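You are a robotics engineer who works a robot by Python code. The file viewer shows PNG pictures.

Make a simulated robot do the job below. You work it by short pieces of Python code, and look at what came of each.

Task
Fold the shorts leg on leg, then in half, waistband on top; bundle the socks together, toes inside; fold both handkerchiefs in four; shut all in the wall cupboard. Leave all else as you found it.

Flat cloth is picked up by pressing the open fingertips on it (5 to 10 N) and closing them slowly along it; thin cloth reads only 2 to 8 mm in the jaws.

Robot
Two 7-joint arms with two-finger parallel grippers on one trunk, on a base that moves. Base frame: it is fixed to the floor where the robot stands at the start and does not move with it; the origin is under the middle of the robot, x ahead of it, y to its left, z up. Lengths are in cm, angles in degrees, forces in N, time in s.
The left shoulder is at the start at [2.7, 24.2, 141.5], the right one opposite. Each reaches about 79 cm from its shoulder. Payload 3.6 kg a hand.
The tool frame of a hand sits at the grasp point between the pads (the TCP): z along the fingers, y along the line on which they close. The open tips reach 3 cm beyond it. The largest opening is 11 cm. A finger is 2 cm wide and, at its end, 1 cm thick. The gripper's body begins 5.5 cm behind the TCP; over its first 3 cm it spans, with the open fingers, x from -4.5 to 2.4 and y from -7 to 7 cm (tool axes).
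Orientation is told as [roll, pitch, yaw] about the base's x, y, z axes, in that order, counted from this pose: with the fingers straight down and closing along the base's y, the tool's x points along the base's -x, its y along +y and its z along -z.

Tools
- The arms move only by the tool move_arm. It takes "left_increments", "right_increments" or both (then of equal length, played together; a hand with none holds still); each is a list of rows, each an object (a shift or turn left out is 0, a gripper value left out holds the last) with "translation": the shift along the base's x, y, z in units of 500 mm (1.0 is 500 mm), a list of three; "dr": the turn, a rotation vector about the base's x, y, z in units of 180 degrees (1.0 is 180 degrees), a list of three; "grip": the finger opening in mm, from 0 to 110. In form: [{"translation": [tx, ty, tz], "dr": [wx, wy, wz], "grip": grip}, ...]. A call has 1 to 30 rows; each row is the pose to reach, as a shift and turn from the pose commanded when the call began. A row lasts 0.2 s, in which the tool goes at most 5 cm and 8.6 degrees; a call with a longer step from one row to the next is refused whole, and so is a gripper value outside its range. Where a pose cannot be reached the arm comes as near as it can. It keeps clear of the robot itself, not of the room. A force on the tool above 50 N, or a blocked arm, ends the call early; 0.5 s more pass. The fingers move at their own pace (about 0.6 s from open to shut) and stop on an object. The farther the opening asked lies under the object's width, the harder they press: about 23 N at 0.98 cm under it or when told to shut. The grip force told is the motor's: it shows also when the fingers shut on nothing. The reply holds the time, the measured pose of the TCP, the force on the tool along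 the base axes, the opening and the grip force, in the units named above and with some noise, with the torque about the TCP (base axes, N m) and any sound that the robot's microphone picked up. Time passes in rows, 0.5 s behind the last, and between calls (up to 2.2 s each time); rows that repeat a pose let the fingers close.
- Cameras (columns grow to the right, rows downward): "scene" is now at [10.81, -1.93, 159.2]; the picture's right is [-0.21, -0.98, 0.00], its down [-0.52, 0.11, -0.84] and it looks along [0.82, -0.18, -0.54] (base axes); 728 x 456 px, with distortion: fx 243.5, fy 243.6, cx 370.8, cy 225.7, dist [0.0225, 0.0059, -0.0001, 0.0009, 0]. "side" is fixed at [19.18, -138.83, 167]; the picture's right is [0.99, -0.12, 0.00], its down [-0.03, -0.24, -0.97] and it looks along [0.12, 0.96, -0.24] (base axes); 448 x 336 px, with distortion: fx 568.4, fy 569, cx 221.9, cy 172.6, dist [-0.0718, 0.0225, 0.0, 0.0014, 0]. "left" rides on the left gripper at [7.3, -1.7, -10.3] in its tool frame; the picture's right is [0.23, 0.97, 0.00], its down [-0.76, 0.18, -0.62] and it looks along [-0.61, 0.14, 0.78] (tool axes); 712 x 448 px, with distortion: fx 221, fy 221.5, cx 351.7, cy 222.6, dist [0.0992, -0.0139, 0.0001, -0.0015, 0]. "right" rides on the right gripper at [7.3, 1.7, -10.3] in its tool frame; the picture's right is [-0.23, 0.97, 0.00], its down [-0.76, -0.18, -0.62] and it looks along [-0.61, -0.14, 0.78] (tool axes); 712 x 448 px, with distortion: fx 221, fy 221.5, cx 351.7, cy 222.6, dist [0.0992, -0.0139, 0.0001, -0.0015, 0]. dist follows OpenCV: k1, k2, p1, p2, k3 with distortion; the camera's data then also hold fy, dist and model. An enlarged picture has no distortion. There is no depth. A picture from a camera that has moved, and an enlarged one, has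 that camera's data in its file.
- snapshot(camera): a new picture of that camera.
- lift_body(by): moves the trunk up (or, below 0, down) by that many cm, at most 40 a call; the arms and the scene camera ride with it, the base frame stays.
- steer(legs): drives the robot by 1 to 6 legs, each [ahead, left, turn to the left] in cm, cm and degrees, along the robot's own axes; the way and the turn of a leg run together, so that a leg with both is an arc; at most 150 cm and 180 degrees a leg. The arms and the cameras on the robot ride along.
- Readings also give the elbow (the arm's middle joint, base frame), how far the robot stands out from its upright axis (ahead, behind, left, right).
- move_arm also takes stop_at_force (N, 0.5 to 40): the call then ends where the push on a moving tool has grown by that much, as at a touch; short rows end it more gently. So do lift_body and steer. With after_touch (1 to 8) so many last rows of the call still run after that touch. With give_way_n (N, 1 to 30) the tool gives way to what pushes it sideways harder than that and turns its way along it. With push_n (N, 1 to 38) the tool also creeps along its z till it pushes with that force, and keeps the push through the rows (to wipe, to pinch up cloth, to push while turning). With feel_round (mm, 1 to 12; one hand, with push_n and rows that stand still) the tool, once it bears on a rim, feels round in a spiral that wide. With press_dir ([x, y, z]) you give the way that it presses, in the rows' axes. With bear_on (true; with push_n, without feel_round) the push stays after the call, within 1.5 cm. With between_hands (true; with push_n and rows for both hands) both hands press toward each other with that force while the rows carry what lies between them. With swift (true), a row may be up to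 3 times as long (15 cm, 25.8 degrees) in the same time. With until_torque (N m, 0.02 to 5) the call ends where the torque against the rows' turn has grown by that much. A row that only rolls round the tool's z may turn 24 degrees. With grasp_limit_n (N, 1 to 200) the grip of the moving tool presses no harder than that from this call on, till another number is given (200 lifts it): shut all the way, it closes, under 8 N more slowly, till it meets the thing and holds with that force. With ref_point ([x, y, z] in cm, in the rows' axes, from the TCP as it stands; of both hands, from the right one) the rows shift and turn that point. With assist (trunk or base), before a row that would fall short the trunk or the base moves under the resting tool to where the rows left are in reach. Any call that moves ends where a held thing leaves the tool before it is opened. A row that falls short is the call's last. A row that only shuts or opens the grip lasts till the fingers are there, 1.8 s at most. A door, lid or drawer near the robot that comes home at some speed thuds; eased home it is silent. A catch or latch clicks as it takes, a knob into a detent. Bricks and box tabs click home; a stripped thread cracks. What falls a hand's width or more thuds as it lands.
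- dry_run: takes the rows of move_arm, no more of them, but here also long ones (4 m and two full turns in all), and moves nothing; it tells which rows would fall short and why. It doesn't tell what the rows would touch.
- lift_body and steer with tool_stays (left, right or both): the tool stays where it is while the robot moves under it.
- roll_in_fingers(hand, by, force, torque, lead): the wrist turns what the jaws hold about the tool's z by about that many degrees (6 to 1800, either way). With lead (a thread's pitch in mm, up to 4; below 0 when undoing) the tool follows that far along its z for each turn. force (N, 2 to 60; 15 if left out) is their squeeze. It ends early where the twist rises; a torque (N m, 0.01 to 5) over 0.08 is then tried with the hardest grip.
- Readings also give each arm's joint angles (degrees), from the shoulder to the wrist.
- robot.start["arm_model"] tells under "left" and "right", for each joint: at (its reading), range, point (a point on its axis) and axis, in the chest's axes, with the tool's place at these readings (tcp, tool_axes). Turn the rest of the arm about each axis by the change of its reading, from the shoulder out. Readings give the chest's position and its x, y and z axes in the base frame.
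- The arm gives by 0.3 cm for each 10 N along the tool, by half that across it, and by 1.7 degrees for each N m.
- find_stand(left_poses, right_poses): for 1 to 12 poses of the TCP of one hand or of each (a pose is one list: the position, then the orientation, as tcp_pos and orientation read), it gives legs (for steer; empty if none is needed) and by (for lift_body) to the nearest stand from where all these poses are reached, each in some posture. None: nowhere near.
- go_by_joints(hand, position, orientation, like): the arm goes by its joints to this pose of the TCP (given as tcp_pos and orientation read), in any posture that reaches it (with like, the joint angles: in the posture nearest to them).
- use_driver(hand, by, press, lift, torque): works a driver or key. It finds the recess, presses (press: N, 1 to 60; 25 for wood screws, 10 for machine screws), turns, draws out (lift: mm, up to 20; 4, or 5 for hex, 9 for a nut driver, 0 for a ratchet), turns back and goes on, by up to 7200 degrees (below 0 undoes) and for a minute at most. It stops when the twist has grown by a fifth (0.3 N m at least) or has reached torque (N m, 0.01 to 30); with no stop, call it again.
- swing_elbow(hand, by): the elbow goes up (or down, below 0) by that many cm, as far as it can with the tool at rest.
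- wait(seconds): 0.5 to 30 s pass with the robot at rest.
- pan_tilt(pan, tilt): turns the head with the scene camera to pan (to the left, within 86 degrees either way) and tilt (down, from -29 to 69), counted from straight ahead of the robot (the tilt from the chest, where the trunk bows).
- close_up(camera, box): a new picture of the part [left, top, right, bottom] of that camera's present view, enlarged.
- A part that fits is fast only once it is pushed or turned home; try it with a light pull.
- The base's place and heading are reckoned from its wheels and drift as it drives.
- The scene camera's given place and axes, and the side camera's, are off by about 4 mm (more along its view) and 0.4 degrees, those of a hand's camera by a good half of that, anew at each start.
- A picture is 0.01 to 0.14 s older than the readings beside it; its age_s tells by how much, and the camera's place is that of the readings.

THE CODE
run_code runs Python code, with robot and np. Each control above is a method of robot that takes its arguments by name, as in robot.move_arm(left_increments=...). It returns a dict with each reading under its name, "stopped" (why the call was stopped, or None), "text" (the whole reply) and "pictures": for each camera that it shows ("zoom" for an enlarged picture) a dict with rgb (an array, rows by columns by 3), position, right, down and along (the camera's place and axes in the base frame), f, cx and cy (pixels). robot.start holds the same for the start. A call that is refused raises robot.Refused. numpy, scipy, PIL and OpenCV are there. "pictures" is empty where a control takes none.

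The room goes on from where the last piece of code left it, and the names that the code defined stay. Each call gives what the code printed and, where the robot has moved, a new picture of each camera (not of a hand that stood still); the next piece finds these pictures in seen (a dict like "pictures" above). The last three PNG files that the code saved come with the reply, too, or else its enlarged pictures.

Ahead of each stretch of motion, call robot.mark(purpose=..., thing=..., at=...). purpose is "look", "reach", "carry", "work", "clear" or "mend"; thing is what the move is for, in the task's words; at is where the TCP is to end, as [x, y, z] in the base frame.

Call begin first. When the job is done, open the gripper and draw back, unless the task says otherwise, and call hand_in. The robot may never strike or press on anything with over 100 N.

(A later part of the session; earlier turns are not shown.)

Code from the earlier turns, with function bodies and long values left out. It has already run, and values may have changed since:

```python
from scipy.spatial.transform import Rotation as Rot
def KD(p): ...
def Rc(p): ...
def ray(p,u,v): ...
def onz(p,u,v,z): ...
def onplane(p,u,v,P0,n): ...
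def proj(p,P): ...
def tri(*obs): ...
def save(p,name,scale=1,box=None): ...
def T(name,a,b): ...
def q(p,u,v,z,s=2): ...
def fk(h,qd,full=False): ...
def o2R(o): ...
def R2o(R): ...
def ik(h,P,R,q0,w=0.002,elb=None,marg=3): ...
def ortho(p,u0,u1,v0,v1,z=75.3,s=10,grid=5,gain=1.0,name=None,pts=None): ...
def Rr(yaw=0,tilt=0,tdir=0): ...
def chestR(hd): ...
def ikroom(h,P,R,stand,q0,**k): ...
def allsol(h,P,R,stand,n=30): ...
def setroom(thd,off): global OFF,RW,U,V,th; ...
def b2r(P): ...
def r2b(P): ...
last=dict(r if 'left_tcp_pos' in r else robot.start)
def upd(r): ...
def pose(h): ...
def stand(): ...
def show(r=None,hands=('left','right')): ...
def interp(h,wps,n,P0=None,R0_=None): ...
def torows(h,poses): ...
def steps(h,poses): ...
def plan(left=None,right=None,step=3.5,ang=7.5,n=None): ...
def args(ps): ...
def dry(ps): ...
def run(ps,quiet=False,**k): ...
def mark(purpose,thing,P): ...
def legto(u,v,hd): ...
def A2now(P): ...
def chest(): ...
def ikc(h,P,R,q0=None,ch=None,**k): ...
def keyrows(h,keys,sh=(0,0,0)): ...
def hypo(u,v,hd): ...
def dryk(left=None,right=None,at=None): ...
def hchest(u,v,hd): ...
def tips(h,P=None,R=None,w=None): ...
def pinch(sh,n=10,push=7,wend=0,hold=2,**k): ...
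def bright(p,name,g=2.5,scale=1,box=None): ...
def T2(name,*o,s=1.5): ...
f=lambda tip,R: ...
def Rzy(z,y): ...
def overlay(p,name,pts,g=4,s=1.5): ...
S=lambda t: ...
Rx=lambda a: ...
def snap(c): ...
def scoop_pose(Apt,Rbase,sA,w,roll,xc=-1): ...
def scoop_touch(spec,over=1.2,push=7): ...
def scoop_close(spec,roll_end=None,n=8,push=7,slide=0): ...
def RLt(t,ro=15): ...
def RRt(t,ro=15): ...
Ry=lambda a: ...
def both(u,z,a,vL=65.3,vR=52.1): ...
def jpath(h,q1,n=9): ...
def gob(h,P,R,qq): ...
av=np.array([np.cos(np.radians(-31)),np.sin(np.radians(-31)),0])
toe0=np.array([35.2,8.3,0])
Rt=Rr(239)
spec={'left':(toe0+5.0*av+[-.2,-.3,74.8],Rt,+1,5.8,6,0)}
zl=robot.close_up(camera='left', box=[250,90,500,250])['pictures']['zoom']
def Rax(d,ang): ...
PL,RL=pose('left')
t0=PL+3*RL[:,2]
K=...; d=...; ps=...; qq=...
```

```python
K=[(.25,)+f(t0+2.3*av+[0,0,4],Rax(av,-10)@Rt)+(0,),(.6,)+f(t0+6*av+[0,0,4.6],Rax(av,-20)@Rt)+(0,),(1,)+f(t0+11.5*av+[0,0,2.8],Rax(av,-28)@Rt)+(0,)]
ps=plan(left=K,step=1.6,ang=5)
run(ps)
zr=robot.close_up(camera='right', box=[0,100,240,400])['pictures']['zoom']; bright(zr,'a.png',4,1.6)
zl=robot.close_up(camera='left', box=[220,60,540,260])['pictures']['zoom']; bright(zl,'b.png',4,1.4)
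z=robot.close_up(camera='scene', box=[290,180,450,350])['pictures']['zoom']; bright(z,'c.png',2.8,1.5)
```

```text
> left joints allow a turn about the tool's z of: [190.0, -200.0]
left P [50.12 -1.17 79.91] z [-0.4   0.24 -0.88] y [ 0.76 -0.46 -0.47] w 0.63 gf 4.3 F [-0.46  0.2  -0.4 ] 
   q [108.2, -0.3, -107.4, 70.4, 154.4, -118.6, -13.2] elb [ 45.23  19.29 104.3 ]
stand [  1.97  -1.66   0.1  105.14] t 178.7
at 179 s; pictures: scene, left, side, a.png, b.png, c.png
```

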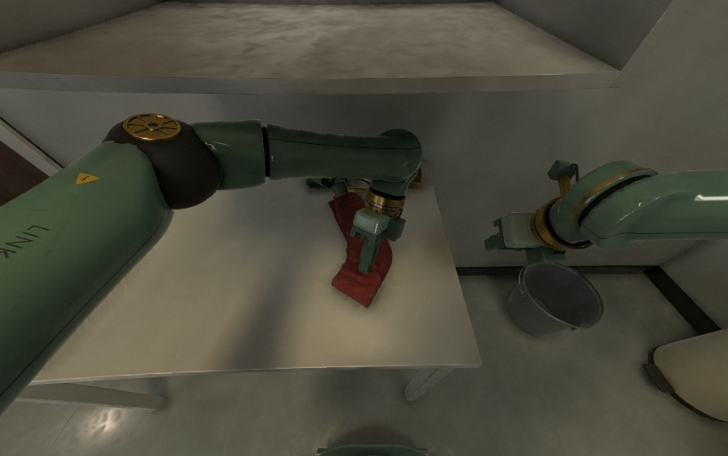

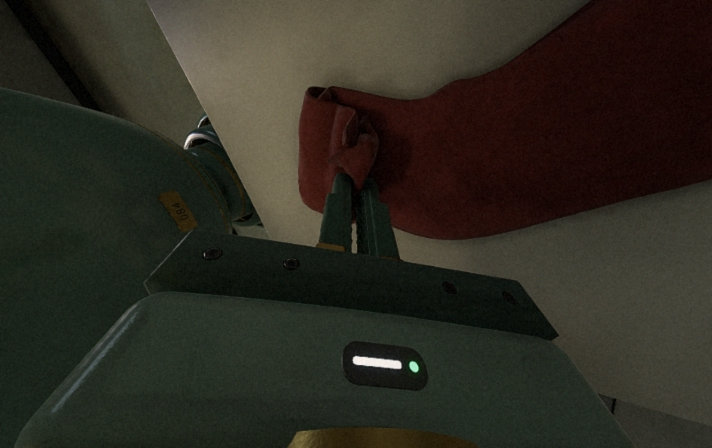

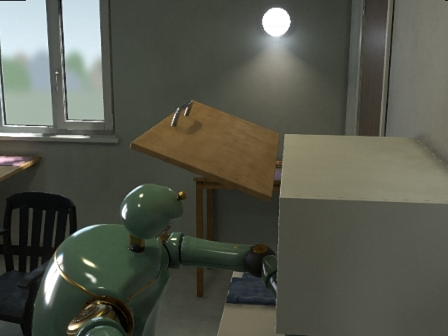

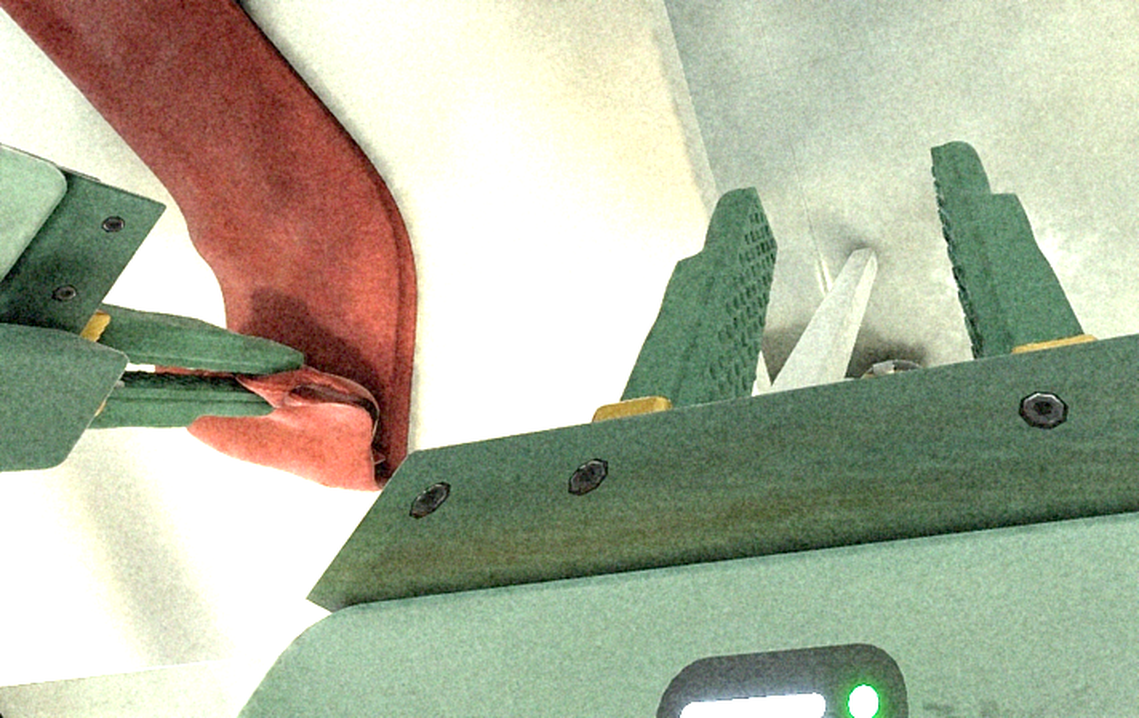

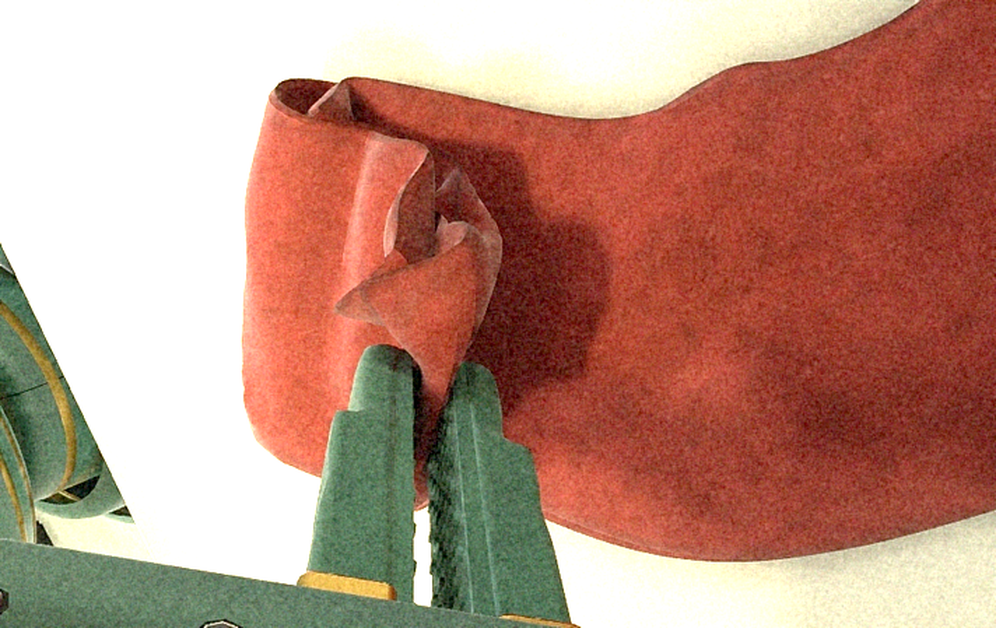

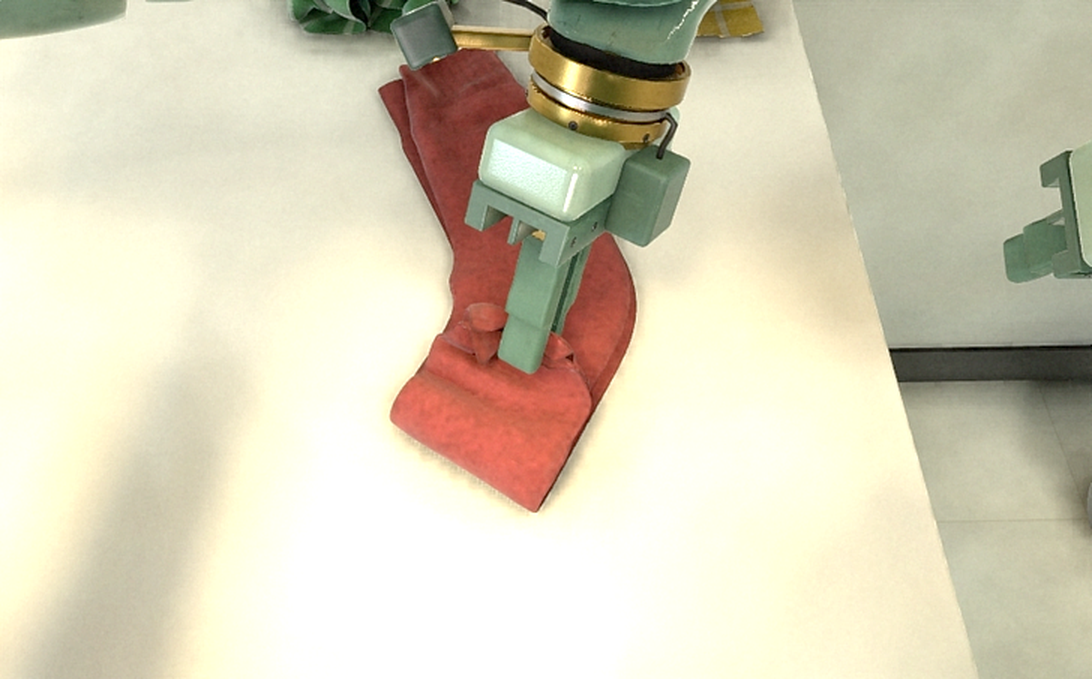

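```python
PL,RL=pose('left')
mark('clear','socks',[44.5,2.7,82])
Rt3=Rax(av,12)@Rt
ps=plan(left=[(.25,PL+.6*av+[0,0,-.6],RL,24),(.5,PL+2.2*av+[0,0,2.6],RL,32),(1,[44.8,2.5,82.8],Rt3,60)],step=1.8,ang=6)
d=dry(ps)
if 'every row' in d['text']:
    run(ps)
    ortho(snap('left'),36,64,-12,14,z=75.2,s=26,gain=2.8,name='b.png',grid=2)
    zl=robot.close_up(camera='left', box=[220,60,540,260])['pictures']['zoom']; bright(zl,'a.png',4,1.4)
    zr=robot.close_up(camera='right', box=[0,100,240,400])['pictures']['zoom']; bright(zr,'c.png',4,1.6)
```

```text
DRY 16 every row is in reach
  > left joints allow a turn about the tool's z of: [190.0, -170.0]
left P [44.77  2.51 82.84] z [ 0.18 -0.11 -0.98] y [ 0.84 -0.5   0.21] w 6.02 gf 0.2 F [-0.22  0.05 -0.1 ] 
   q [111.2, 25.5, -100.5, 125.9, 103.3, -91.5, 8.7] elb [ 43.35  33.03 106.2 ]
stand [  1.97  -1.66   0.1  105.14] t 183.0
at 183 s; pictures: scene, left, side, b.png, a.png, c.png
```

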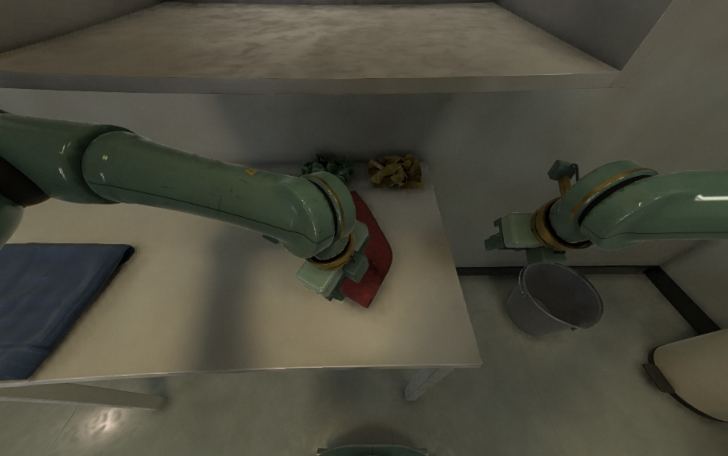

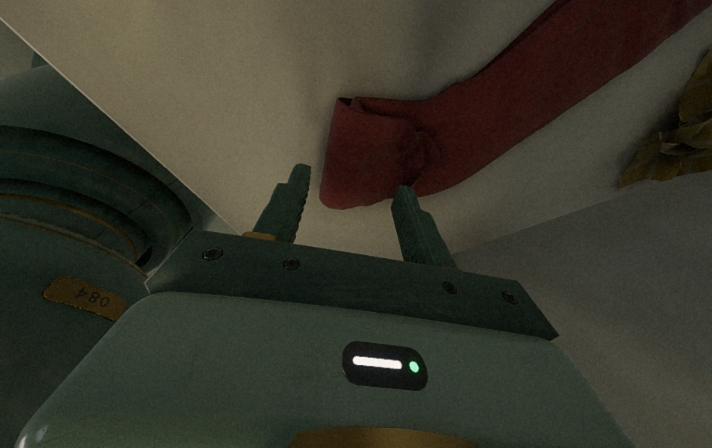

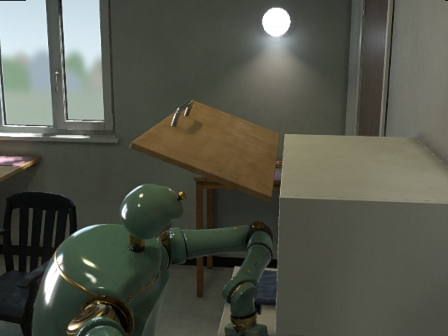

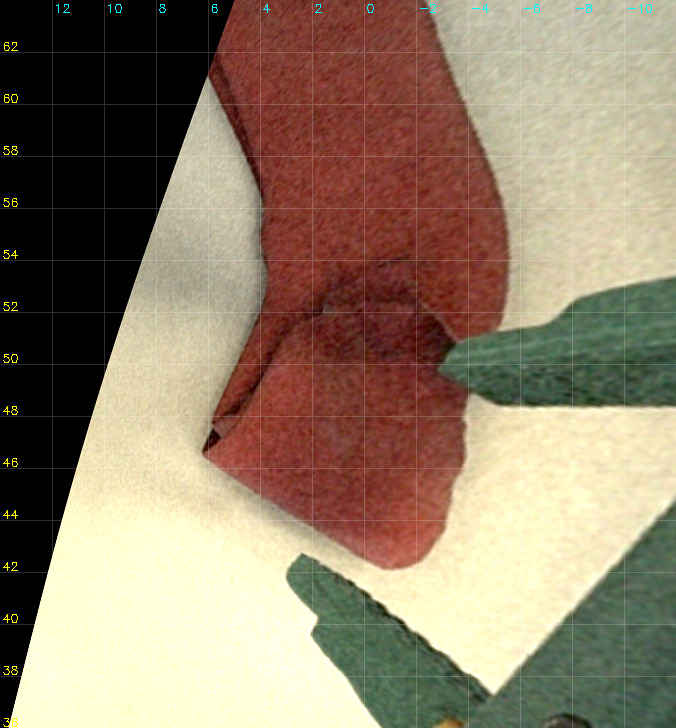

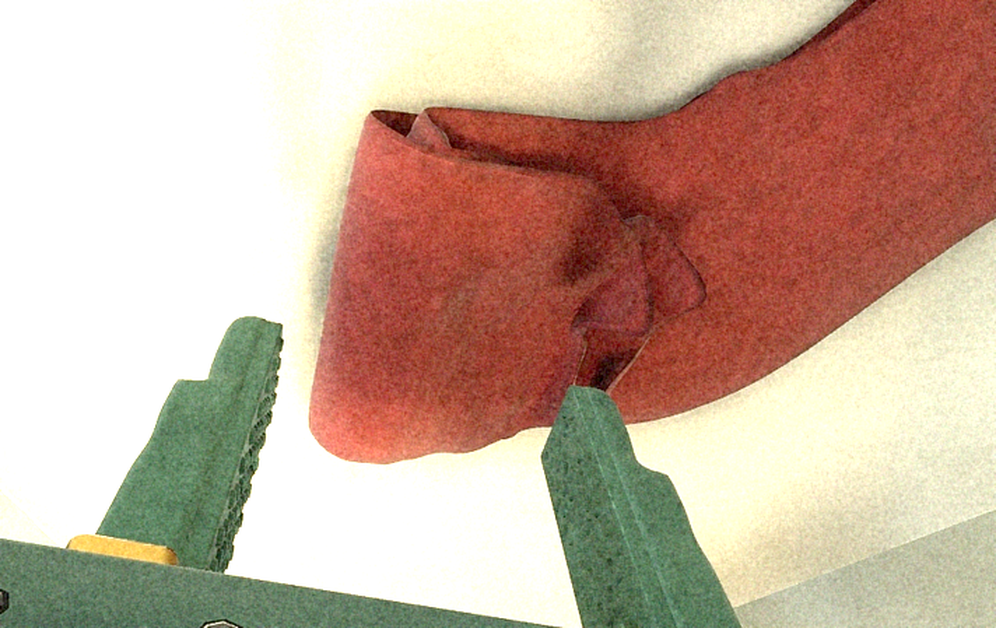

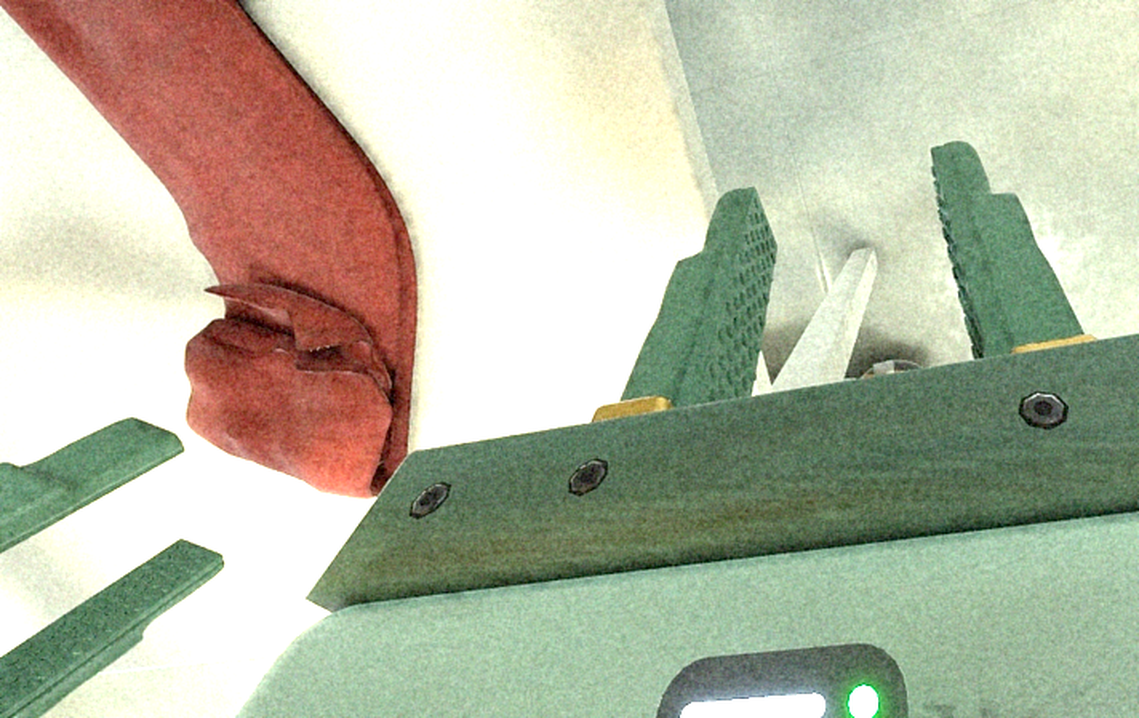

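```python
z=robot.close_up(camera='side', box=[200,215,310,336])['pictures']['zoom']
PL,RL=pose('left'); W_=PL-19*RL[:,2]; E_=b2r(last['left_elbow'])
overlay(z,'a.png',[W_+[0,0,d] for d in (0,4,5,6,7)]+[E_+[0,0,d] for d in (0,4,5)]+[E_+[5,0,0],W_+[5,0,0],[50.7,5,109.4]],g=2.5,s=2)
bv=np.array([np.cos(np.radians(24)),np.sin(np.radians(24)),0])
spec={'left':([47.7,0.35,75.4],Rt,+1,5.0,10,0)}
K=[(.3,)+f([49.5,-.3,78],Rax(av,-3)@Rr(250))+(0,),(.62,)+f([54,-.5,79.3],Rr(268,20,180))+(0,),(1,)+f([58.8,1.2,78],Rr(294,28,204))+(0,)]
qq=np.array(last['left_joint angles'])
for k in K:
    qq,e,pts=ikc('left',k[1],k[2],qq);print(np.round(k[1]),qq.round(),round(e,1),'elb',pts[3].round(1),'wr',pts[5].round(1))
dryk([scoop_pose(*spec['left'])]+[k[1:3] for k in K])
```

```text
[50. -0. 81.] [ 109.   14. -101.   99.  123.  -97.    4.] 0.0 elb [ 45.   27.  105.3] wr [ 50.5  -0.9 100. ]
[55. -1. 82.] [ 108.    7. -100.   69.  147. -110.    4.] 0.0 elb [ 45.4  23.1 104.4] wr [ 61.5  -0.5 100. ]
[60.  2. 81.] [ 104.    6. -100.   48.  157. -112.   11.] 0.0 elb [ 45.3  22.4 102.3] wr [68.2  5.4 97.4]
None every row is in reach
at 183 s; pictures: scene, side, a.png
```

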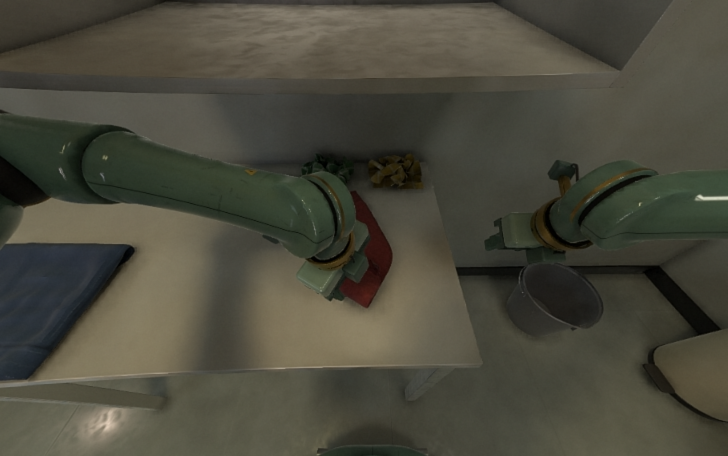

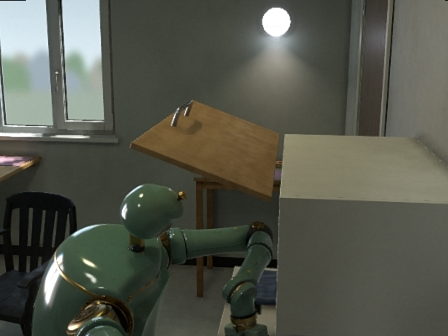

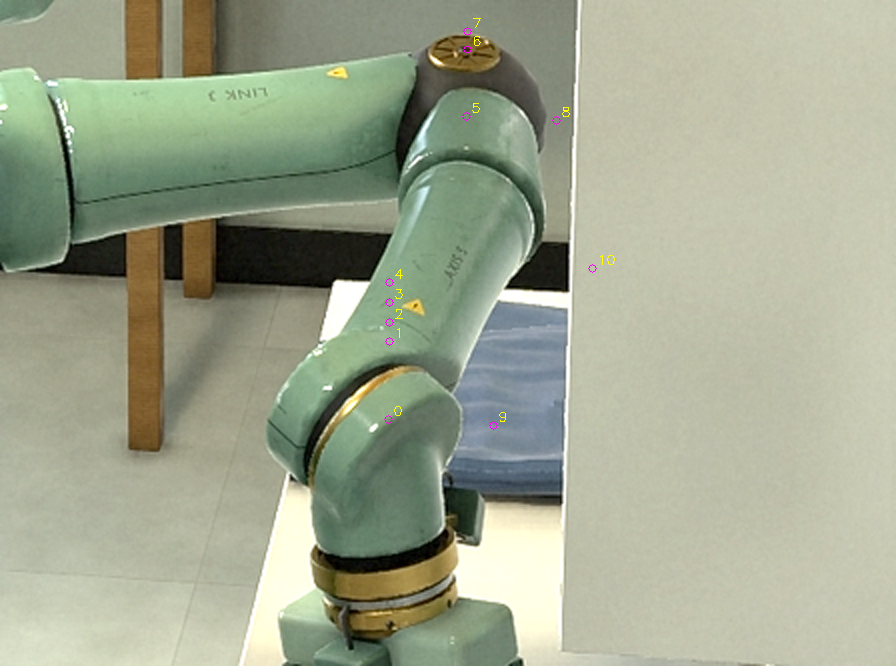

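```python
mark('reach','socks',scoop_pose(*spec['left'])[0])
scoop_touch(spec,over=2.0,push=6)
mark('work','socks',K[-1][1])
r=scoop_close(spec,roll_end=12,n=7,push=6)
zl=robot.close_up(camera='left', box=[220,60,540,260])['pictures']['zoom']; bright(zl,'a.png',4,1.4)
zr=robot.close_up(camera='right', box=[0,100,240,400])['pictures']['zoom']; bright(zr,'c.png',4,1.6)
```

```text
> left joints allow a turn about the tool's z of: [180.0, -160.0]
left P [45.13  1.9  77.7 ] z [ 0.15 -0.09 -0.99] y [ 0.85 -0.51  0.17] w 5.0 gf 0.1 F [-0.67  0.66  6.4 ] 
   q [104.6, 22.9, -103.6, 120.7, 97.5, -89.7, 6.5] elb [ 43.77  31.77 102.61]
stand [  1.97  -1.66   0.1  105.13] t 186.4
  > left joints allow a turn about the tool's z of: [170.0, -170.0]
left P [46.89  0.78 77.75] z [ 0.18 -0.11 -0.98] y [ 0.84 -0.5   0.21] w 0.84 gf 8.1 F [-1.59  1.06  5.5 ] 
   q [103.7, 22.0, -102.5, 117.6, 95.3, -88.5, 4.5] elb [ 43.85  31.31 102.19]
stand [  1.97  -1.66   0.1  105.13] t 188.5
at 189 s; pictures: scene, left, side, a.png, c.png
```

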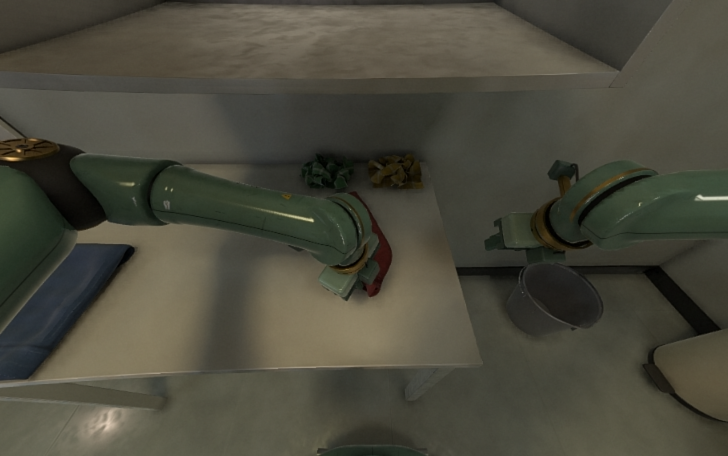

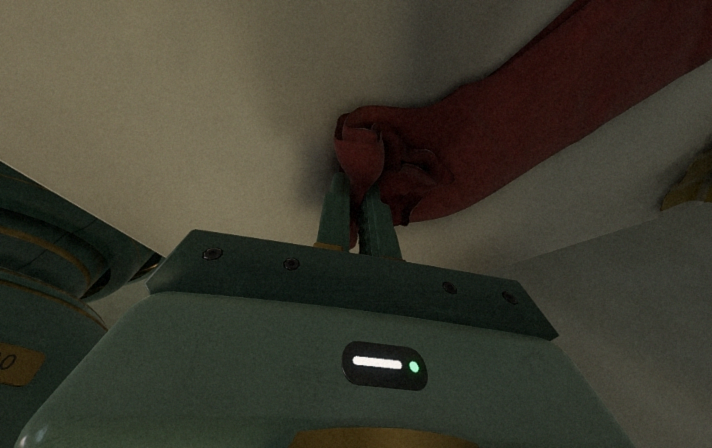

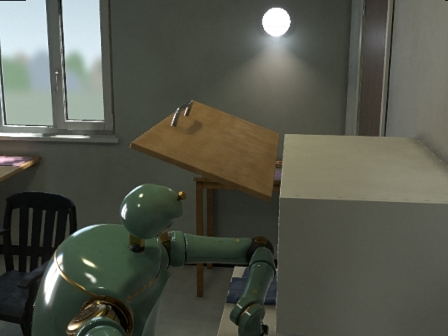

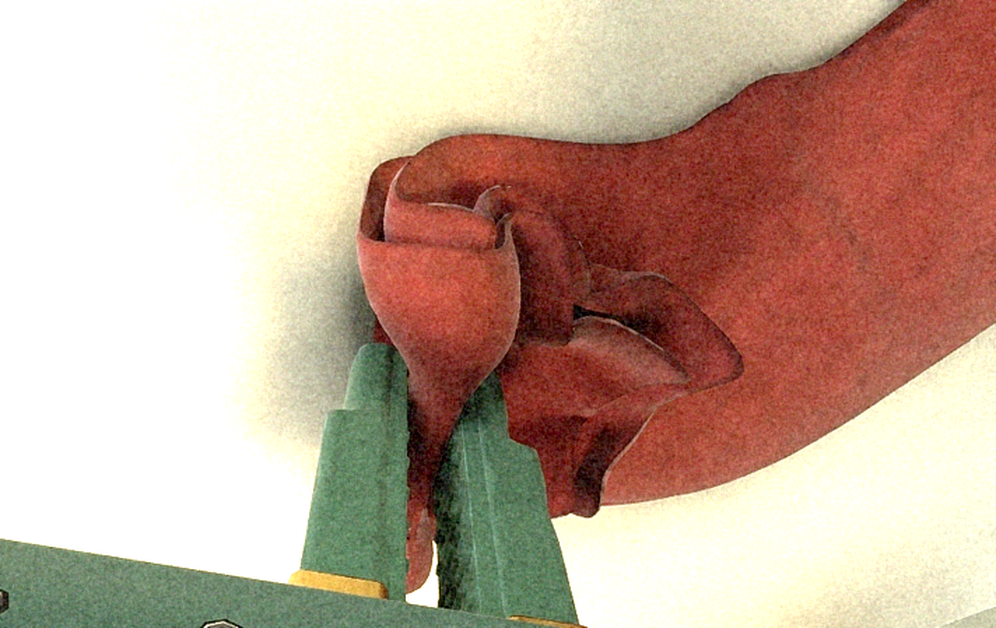

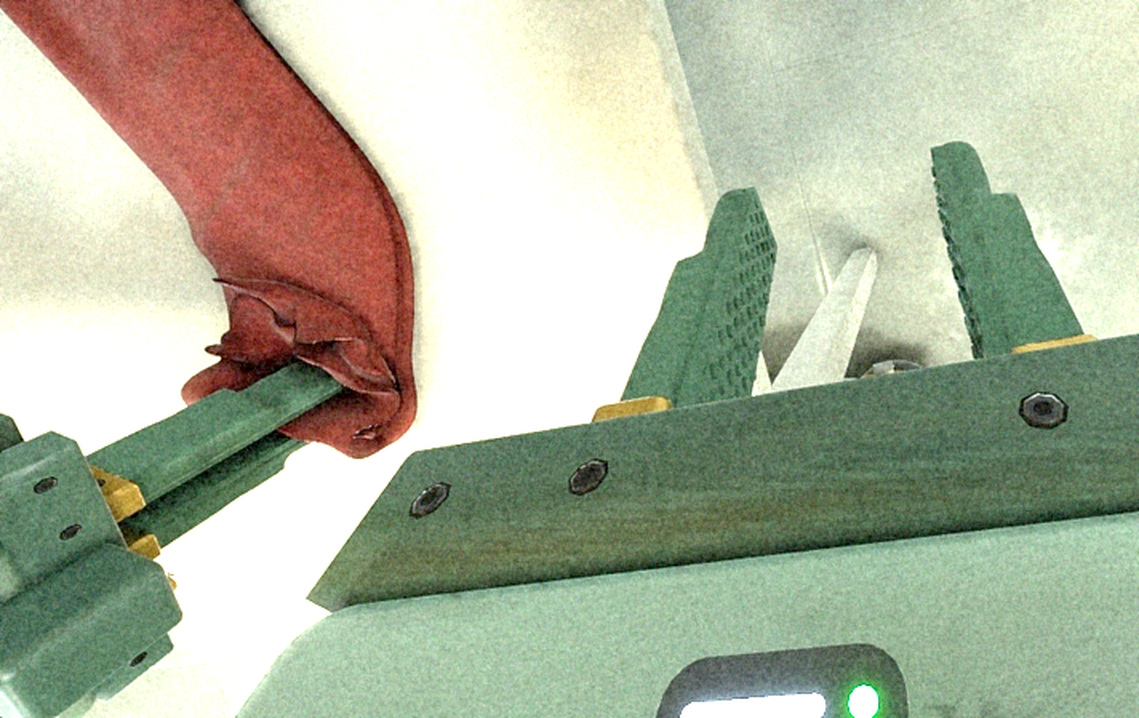

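```python
K=[(.25,)+f([48,0.2,78.6],Rax(av,-3)@Rr(243))+(0,),(.62,)+f([53.5,-.6,80],Rr(266,22,180))+(0,),(1,)+f([59.3,1.3,77.8],Rr(292,28,204))+(0,)]
ps=plan(left=K,step=1.6,ang=6)
d=dry(ps)
if 'every row' in d['text']:
    run(ps)
    zl=robot.close_up(camera='left', box=[220,60,540,260])['pictures']['zoom']; bright(zl,'a.png',4,1.4)
    zr=robot.close_up(camera='right', box=[0,40,240,340])['pictures']['zoom']; bright(zr,'c.png',4,1.6)
    z=robot.close_up(camera='scene', box=[300,170,440,300])['pictures']['zoom']; bright(z,'b.png',3,1.5)
```

```text
DRY 16 every row is in reach
  > left joints allow a turn about the tool's z of: [210.0, -170.0]
left P [60.65  1.92 80.17] z [-0.43 -0.18 -0.88] y [ 0.82  0.32 -0.47] w 0.8 gf 7.7 F [-0.34 -0.29 -0.2 ] 
   q [98.5, 4.3, -88.1, 44.4, 149.3, -120.4, 13.4] elb [ 45.05  21.7  100.02]
stand [  1.97  -1.66   0.1  105.15] t 192.1
at 193 s; pictures: scene, left, side, a.png, c.png, b.png
```

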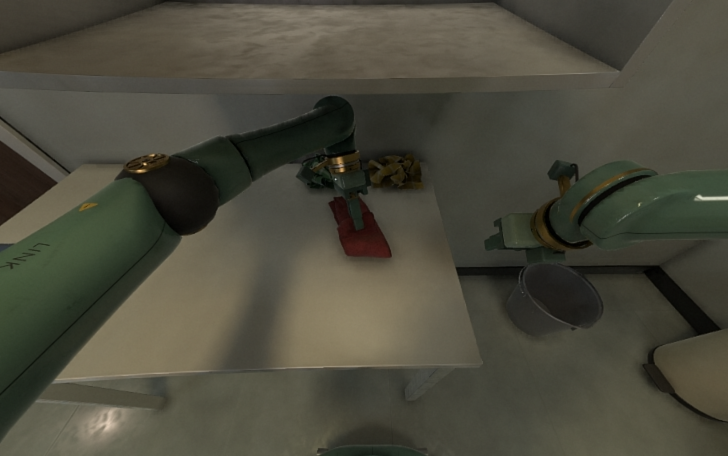

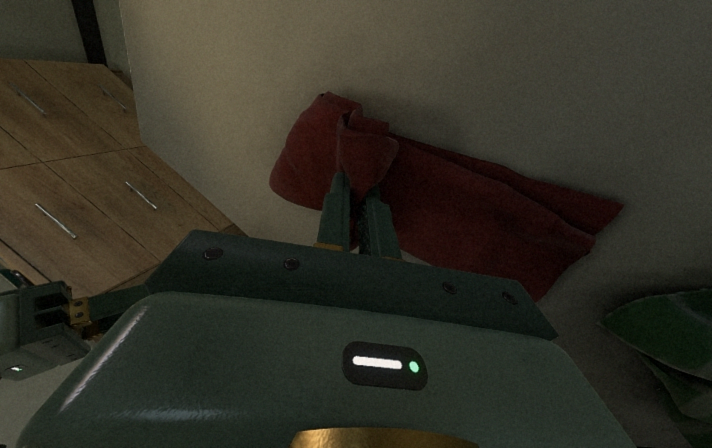

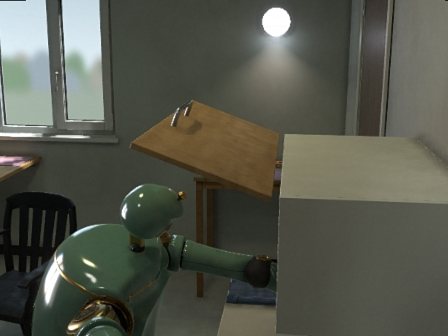

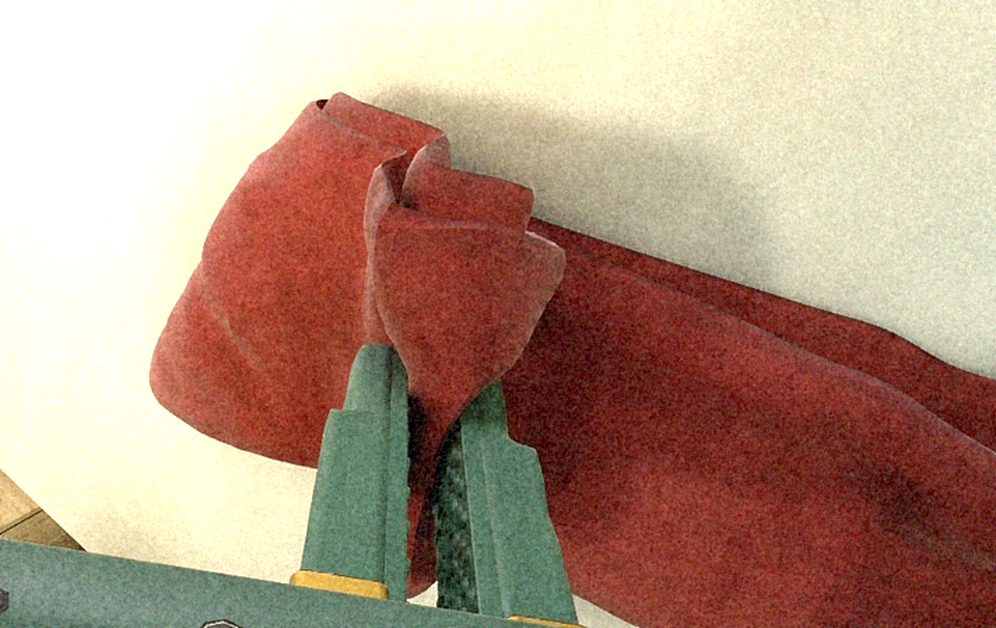

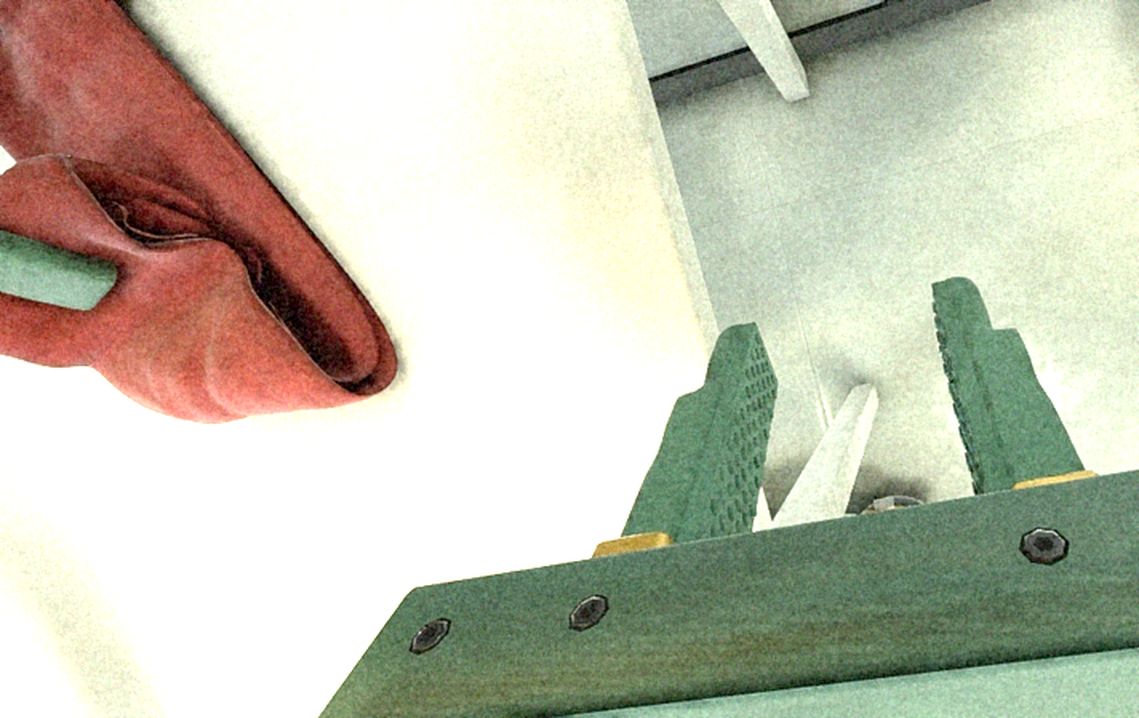

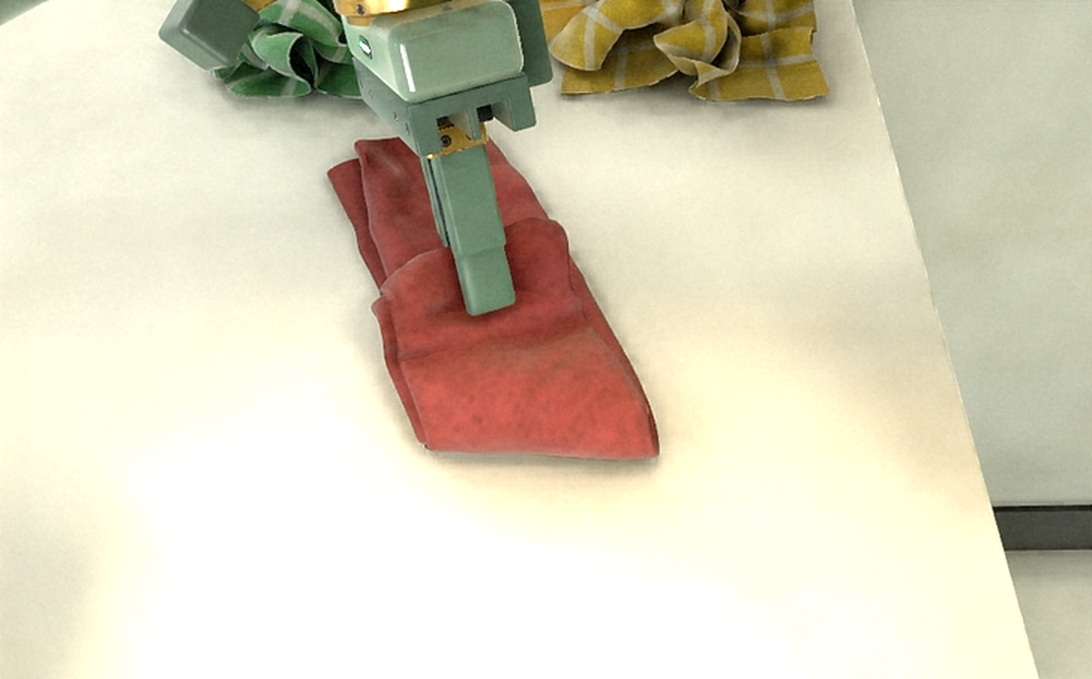

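```python
PL,RL=pose('left')
Rc0=Rr(294,24,-66)
spec={'left':([69.7,4.3,74.7],Rc0,-1,4.6,7,+1)}
Pc,Rc1=scoop_pose(*spec['left']); print(Pc,Rc1[:,2],Rc1[:,0],np.array(tips('left',Pc,Rc1,4.6)))
mark('clear','socks',Pc+[0,0,5])
ps=plan(left=[(.15,PL+[0,0,-1],RL),(.35,PL+.6*bv+[0,0,-1],RL,30),(.6,PL+2.6*bv+[0,0,2.4],Rr(292,22,215),36),(1,Pc+[0,0,5],Rc1,46)],step=1.8,ang=6)
d=dry(ps)
qq,e,pts=ikc('left',Pc+[0,0,5],Rc1);print(pts[3],pts[5])
if 'every row' in d['text']:
    run(ps)
    ortho(snap('left'),50,82,-10,16,z=74.6,s=24,gain=3.2,name='b.png',grid=2,pts=tips('left',Pc,Rc1,4.6))
    z=robot.close_up(camera='scene', box=[300,170,440,300])['pictures']['zoom']; bright(z,'a.png',3,1.5)
    zr=robot.close_up(camera='right', box=[0,0,240,300])['pictures']['zoom']; bright(zr,'c.png',4,1.6)
```

```text
[72.01  5.66 77.54] [ 0.06 -0.42 -0.91] [-0.42  0.81 -0.4 ] [[74.7   4.53 74.95]
 [75.61  4.93 74.82]
 [73.87  6.16 74.14]
 [74.78  6.56 74.02]
 [70.53  2.67 75.51]
 [69.63  2.27 75.63]
 [69.7   4.3  74.7 ]
 [68.79  3.9  74.82]]
DRY 15 every row is in reach
[ 44.87  26.44 100.76] [70.78 13.59 99.77]
  > left joints allow a turn about the tool's z of: [160.0, -200.0]
left P [71.96  5.6  82.57] z [ 0.06 -0.42 -0.91] y [ 0.9   0.41 -0.13] w 4.62 gf 0.0 F [-0.22  0.05  0.5 ] 
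   q [97.0, 12.5, -75.8, 45.7, 120.8, -90.2, -8.3] elb [44.68 26.24 99.9 ]
stand [  1.97  -1.66   0.1  105.15] t 196.5
at 196 s; pictures: scene, left, side, b.png, a.png, c.png
```

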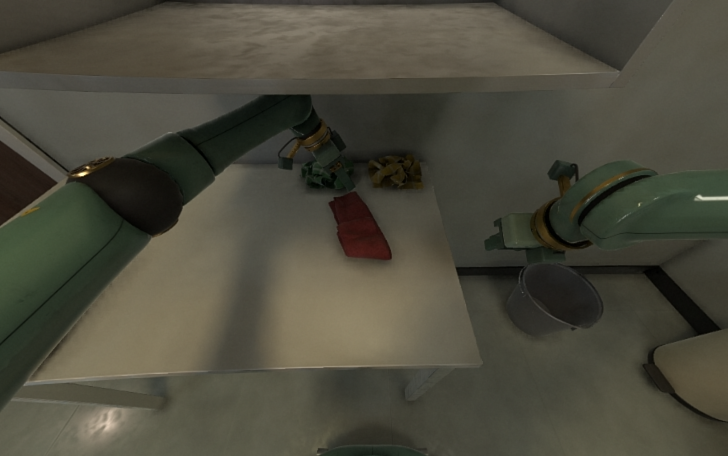

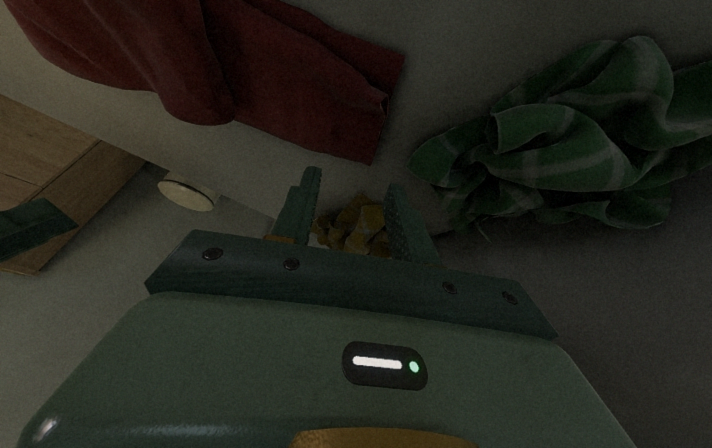

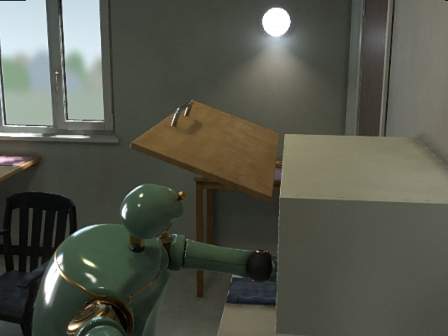

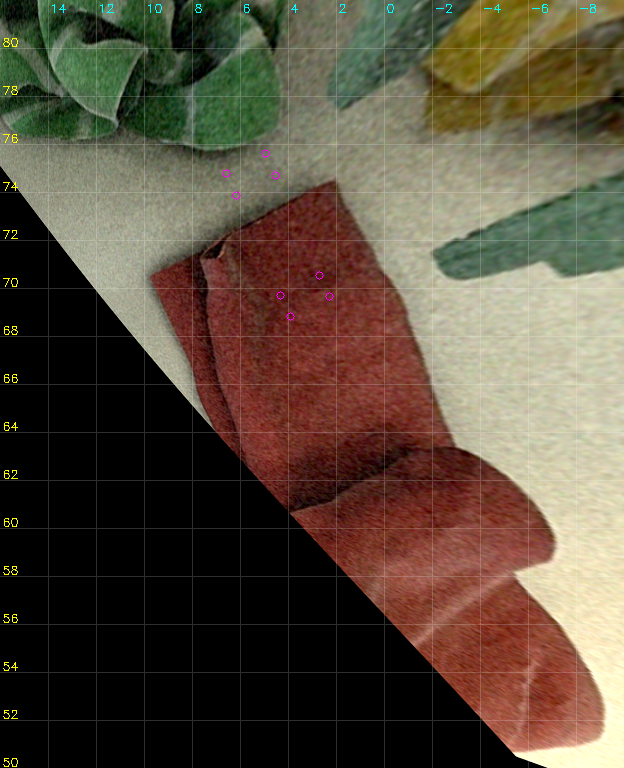

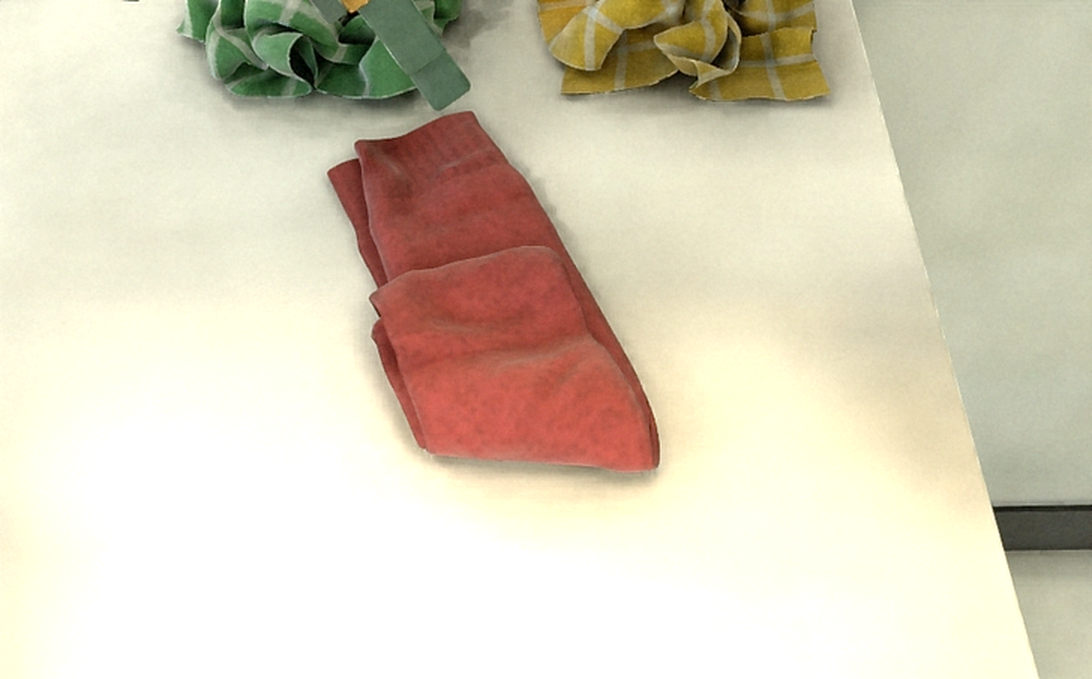

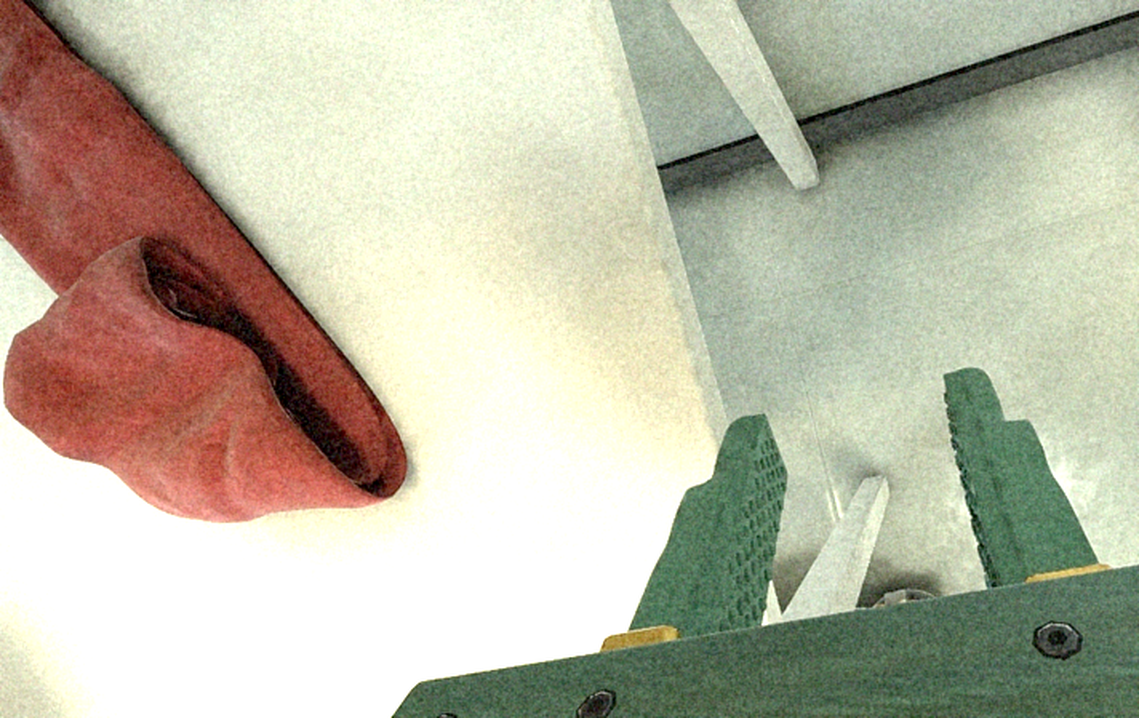

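```python
spec={'left':([69.6,4.3,74.7],Rc0,-1,4.2,7,+1)}
mark('reach','socks',scoop_pose(*spec['left'])[0])
scoop_touch(spec,over=1.5,push=6)
mark('work','socks',[58,2,81])
r=scoop_close(spec,roll_end=10,n=7,push=6)
zl=robot.close_up(camera='left', box=[180,40,500,240])['pictures']['zoom']; bright(zl,'a.png',4.5,1.4)
PL,RL=pose('left')
K=[(.3,)+f([68.2,3.9,78.3],Rax(bv,14)@RL)+(0,),(.62,)+f([64,2.4,80.8],Rax(bv,38)@RL)+(0,),(1,)+f([58.8,0.6,79.6],Rax(bv,62)@RL)+(0,)]
qq=np.array(last['left_joint angles'])
for k in K:
    qq,e,pts=ikc('left',k[1],k[2],qq);print(np.round(k[1]),k[2][:,2],qq.round(),round(e,1),'elb',pts[3].round(1),'wr',pts[5].round(1),'low',min((k[1]+k[2]@np.array(x))[2] for x in [(9,-1.7,-10.3),(2.4,7,-5.5),(2.4,-7,-5.5),(-2.4,7,-5.5),(-2.4,-7,-5.5)]))
ps=plan(left=K,step=1.6,ang=6); d=dry(ps)
```

```text
> left joints allow a turn about the tool's z of: [160.0, -200.0]
left P [71.75  5.62 77.63] z [ 0.07 -0.42 -0.91] y [ 0.91  0.4  -0.12] w 4.17 gf 0.0 F [-2.56  0.82  7.5 ] 
   q [92.0, 11.4, -75.3, 43.2, 116.2, -85.0, -13.8] elb [44.22 25.61 97.2 ]
stand [  1.97  -1.66   0.1  105.17] t 199.6
  > left joints allow a turn about the tool's z of: [160.0, -190.0]
left P [70.24  4.94 77.53] z [ 0.02 -0.44 -0.9 ] y [ 0.9   0.4  -0.18] w 0.45 gf 6.2 F [1.46 0.35 6.1 ] 
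   q [91.3, 12.6, -75.1, 46.7, 118.6, -87.0, -9.6] elb [44.06 26.28 96.91]
stand [  1.97  -1.66   0.1  105.16] t 201.6
[68.  5. 81.] [ 0.22 -0.35 -0.91] [ 93.  23. -78.  76. 102. -81.   7.] 0.0 elb [42.9 32.1 97.8] wr [63.3 11.5 98.4] low 84.62048297608015
[62.  3. 83.] [ 0.56 -0.2  -0.81] [ 91.  27. -81. 105.  72. -89.  33.] 0.0 elb [42.  33.9 96.8] wr [51.8  6.7 98.6] low 83.54154988448077
[56.  1. 81.] [ 0.82 -0.08 -0.56] [  82.   22.  -90.  119.   46. -112.   53.] 0.0 elb [41.1 31.3 91.7] wr [40.7  2.3 92. ] low 78.28857791165585
DRY 16 every row is in reach
at 202 s; pictures: scene, left, side, a.png
```

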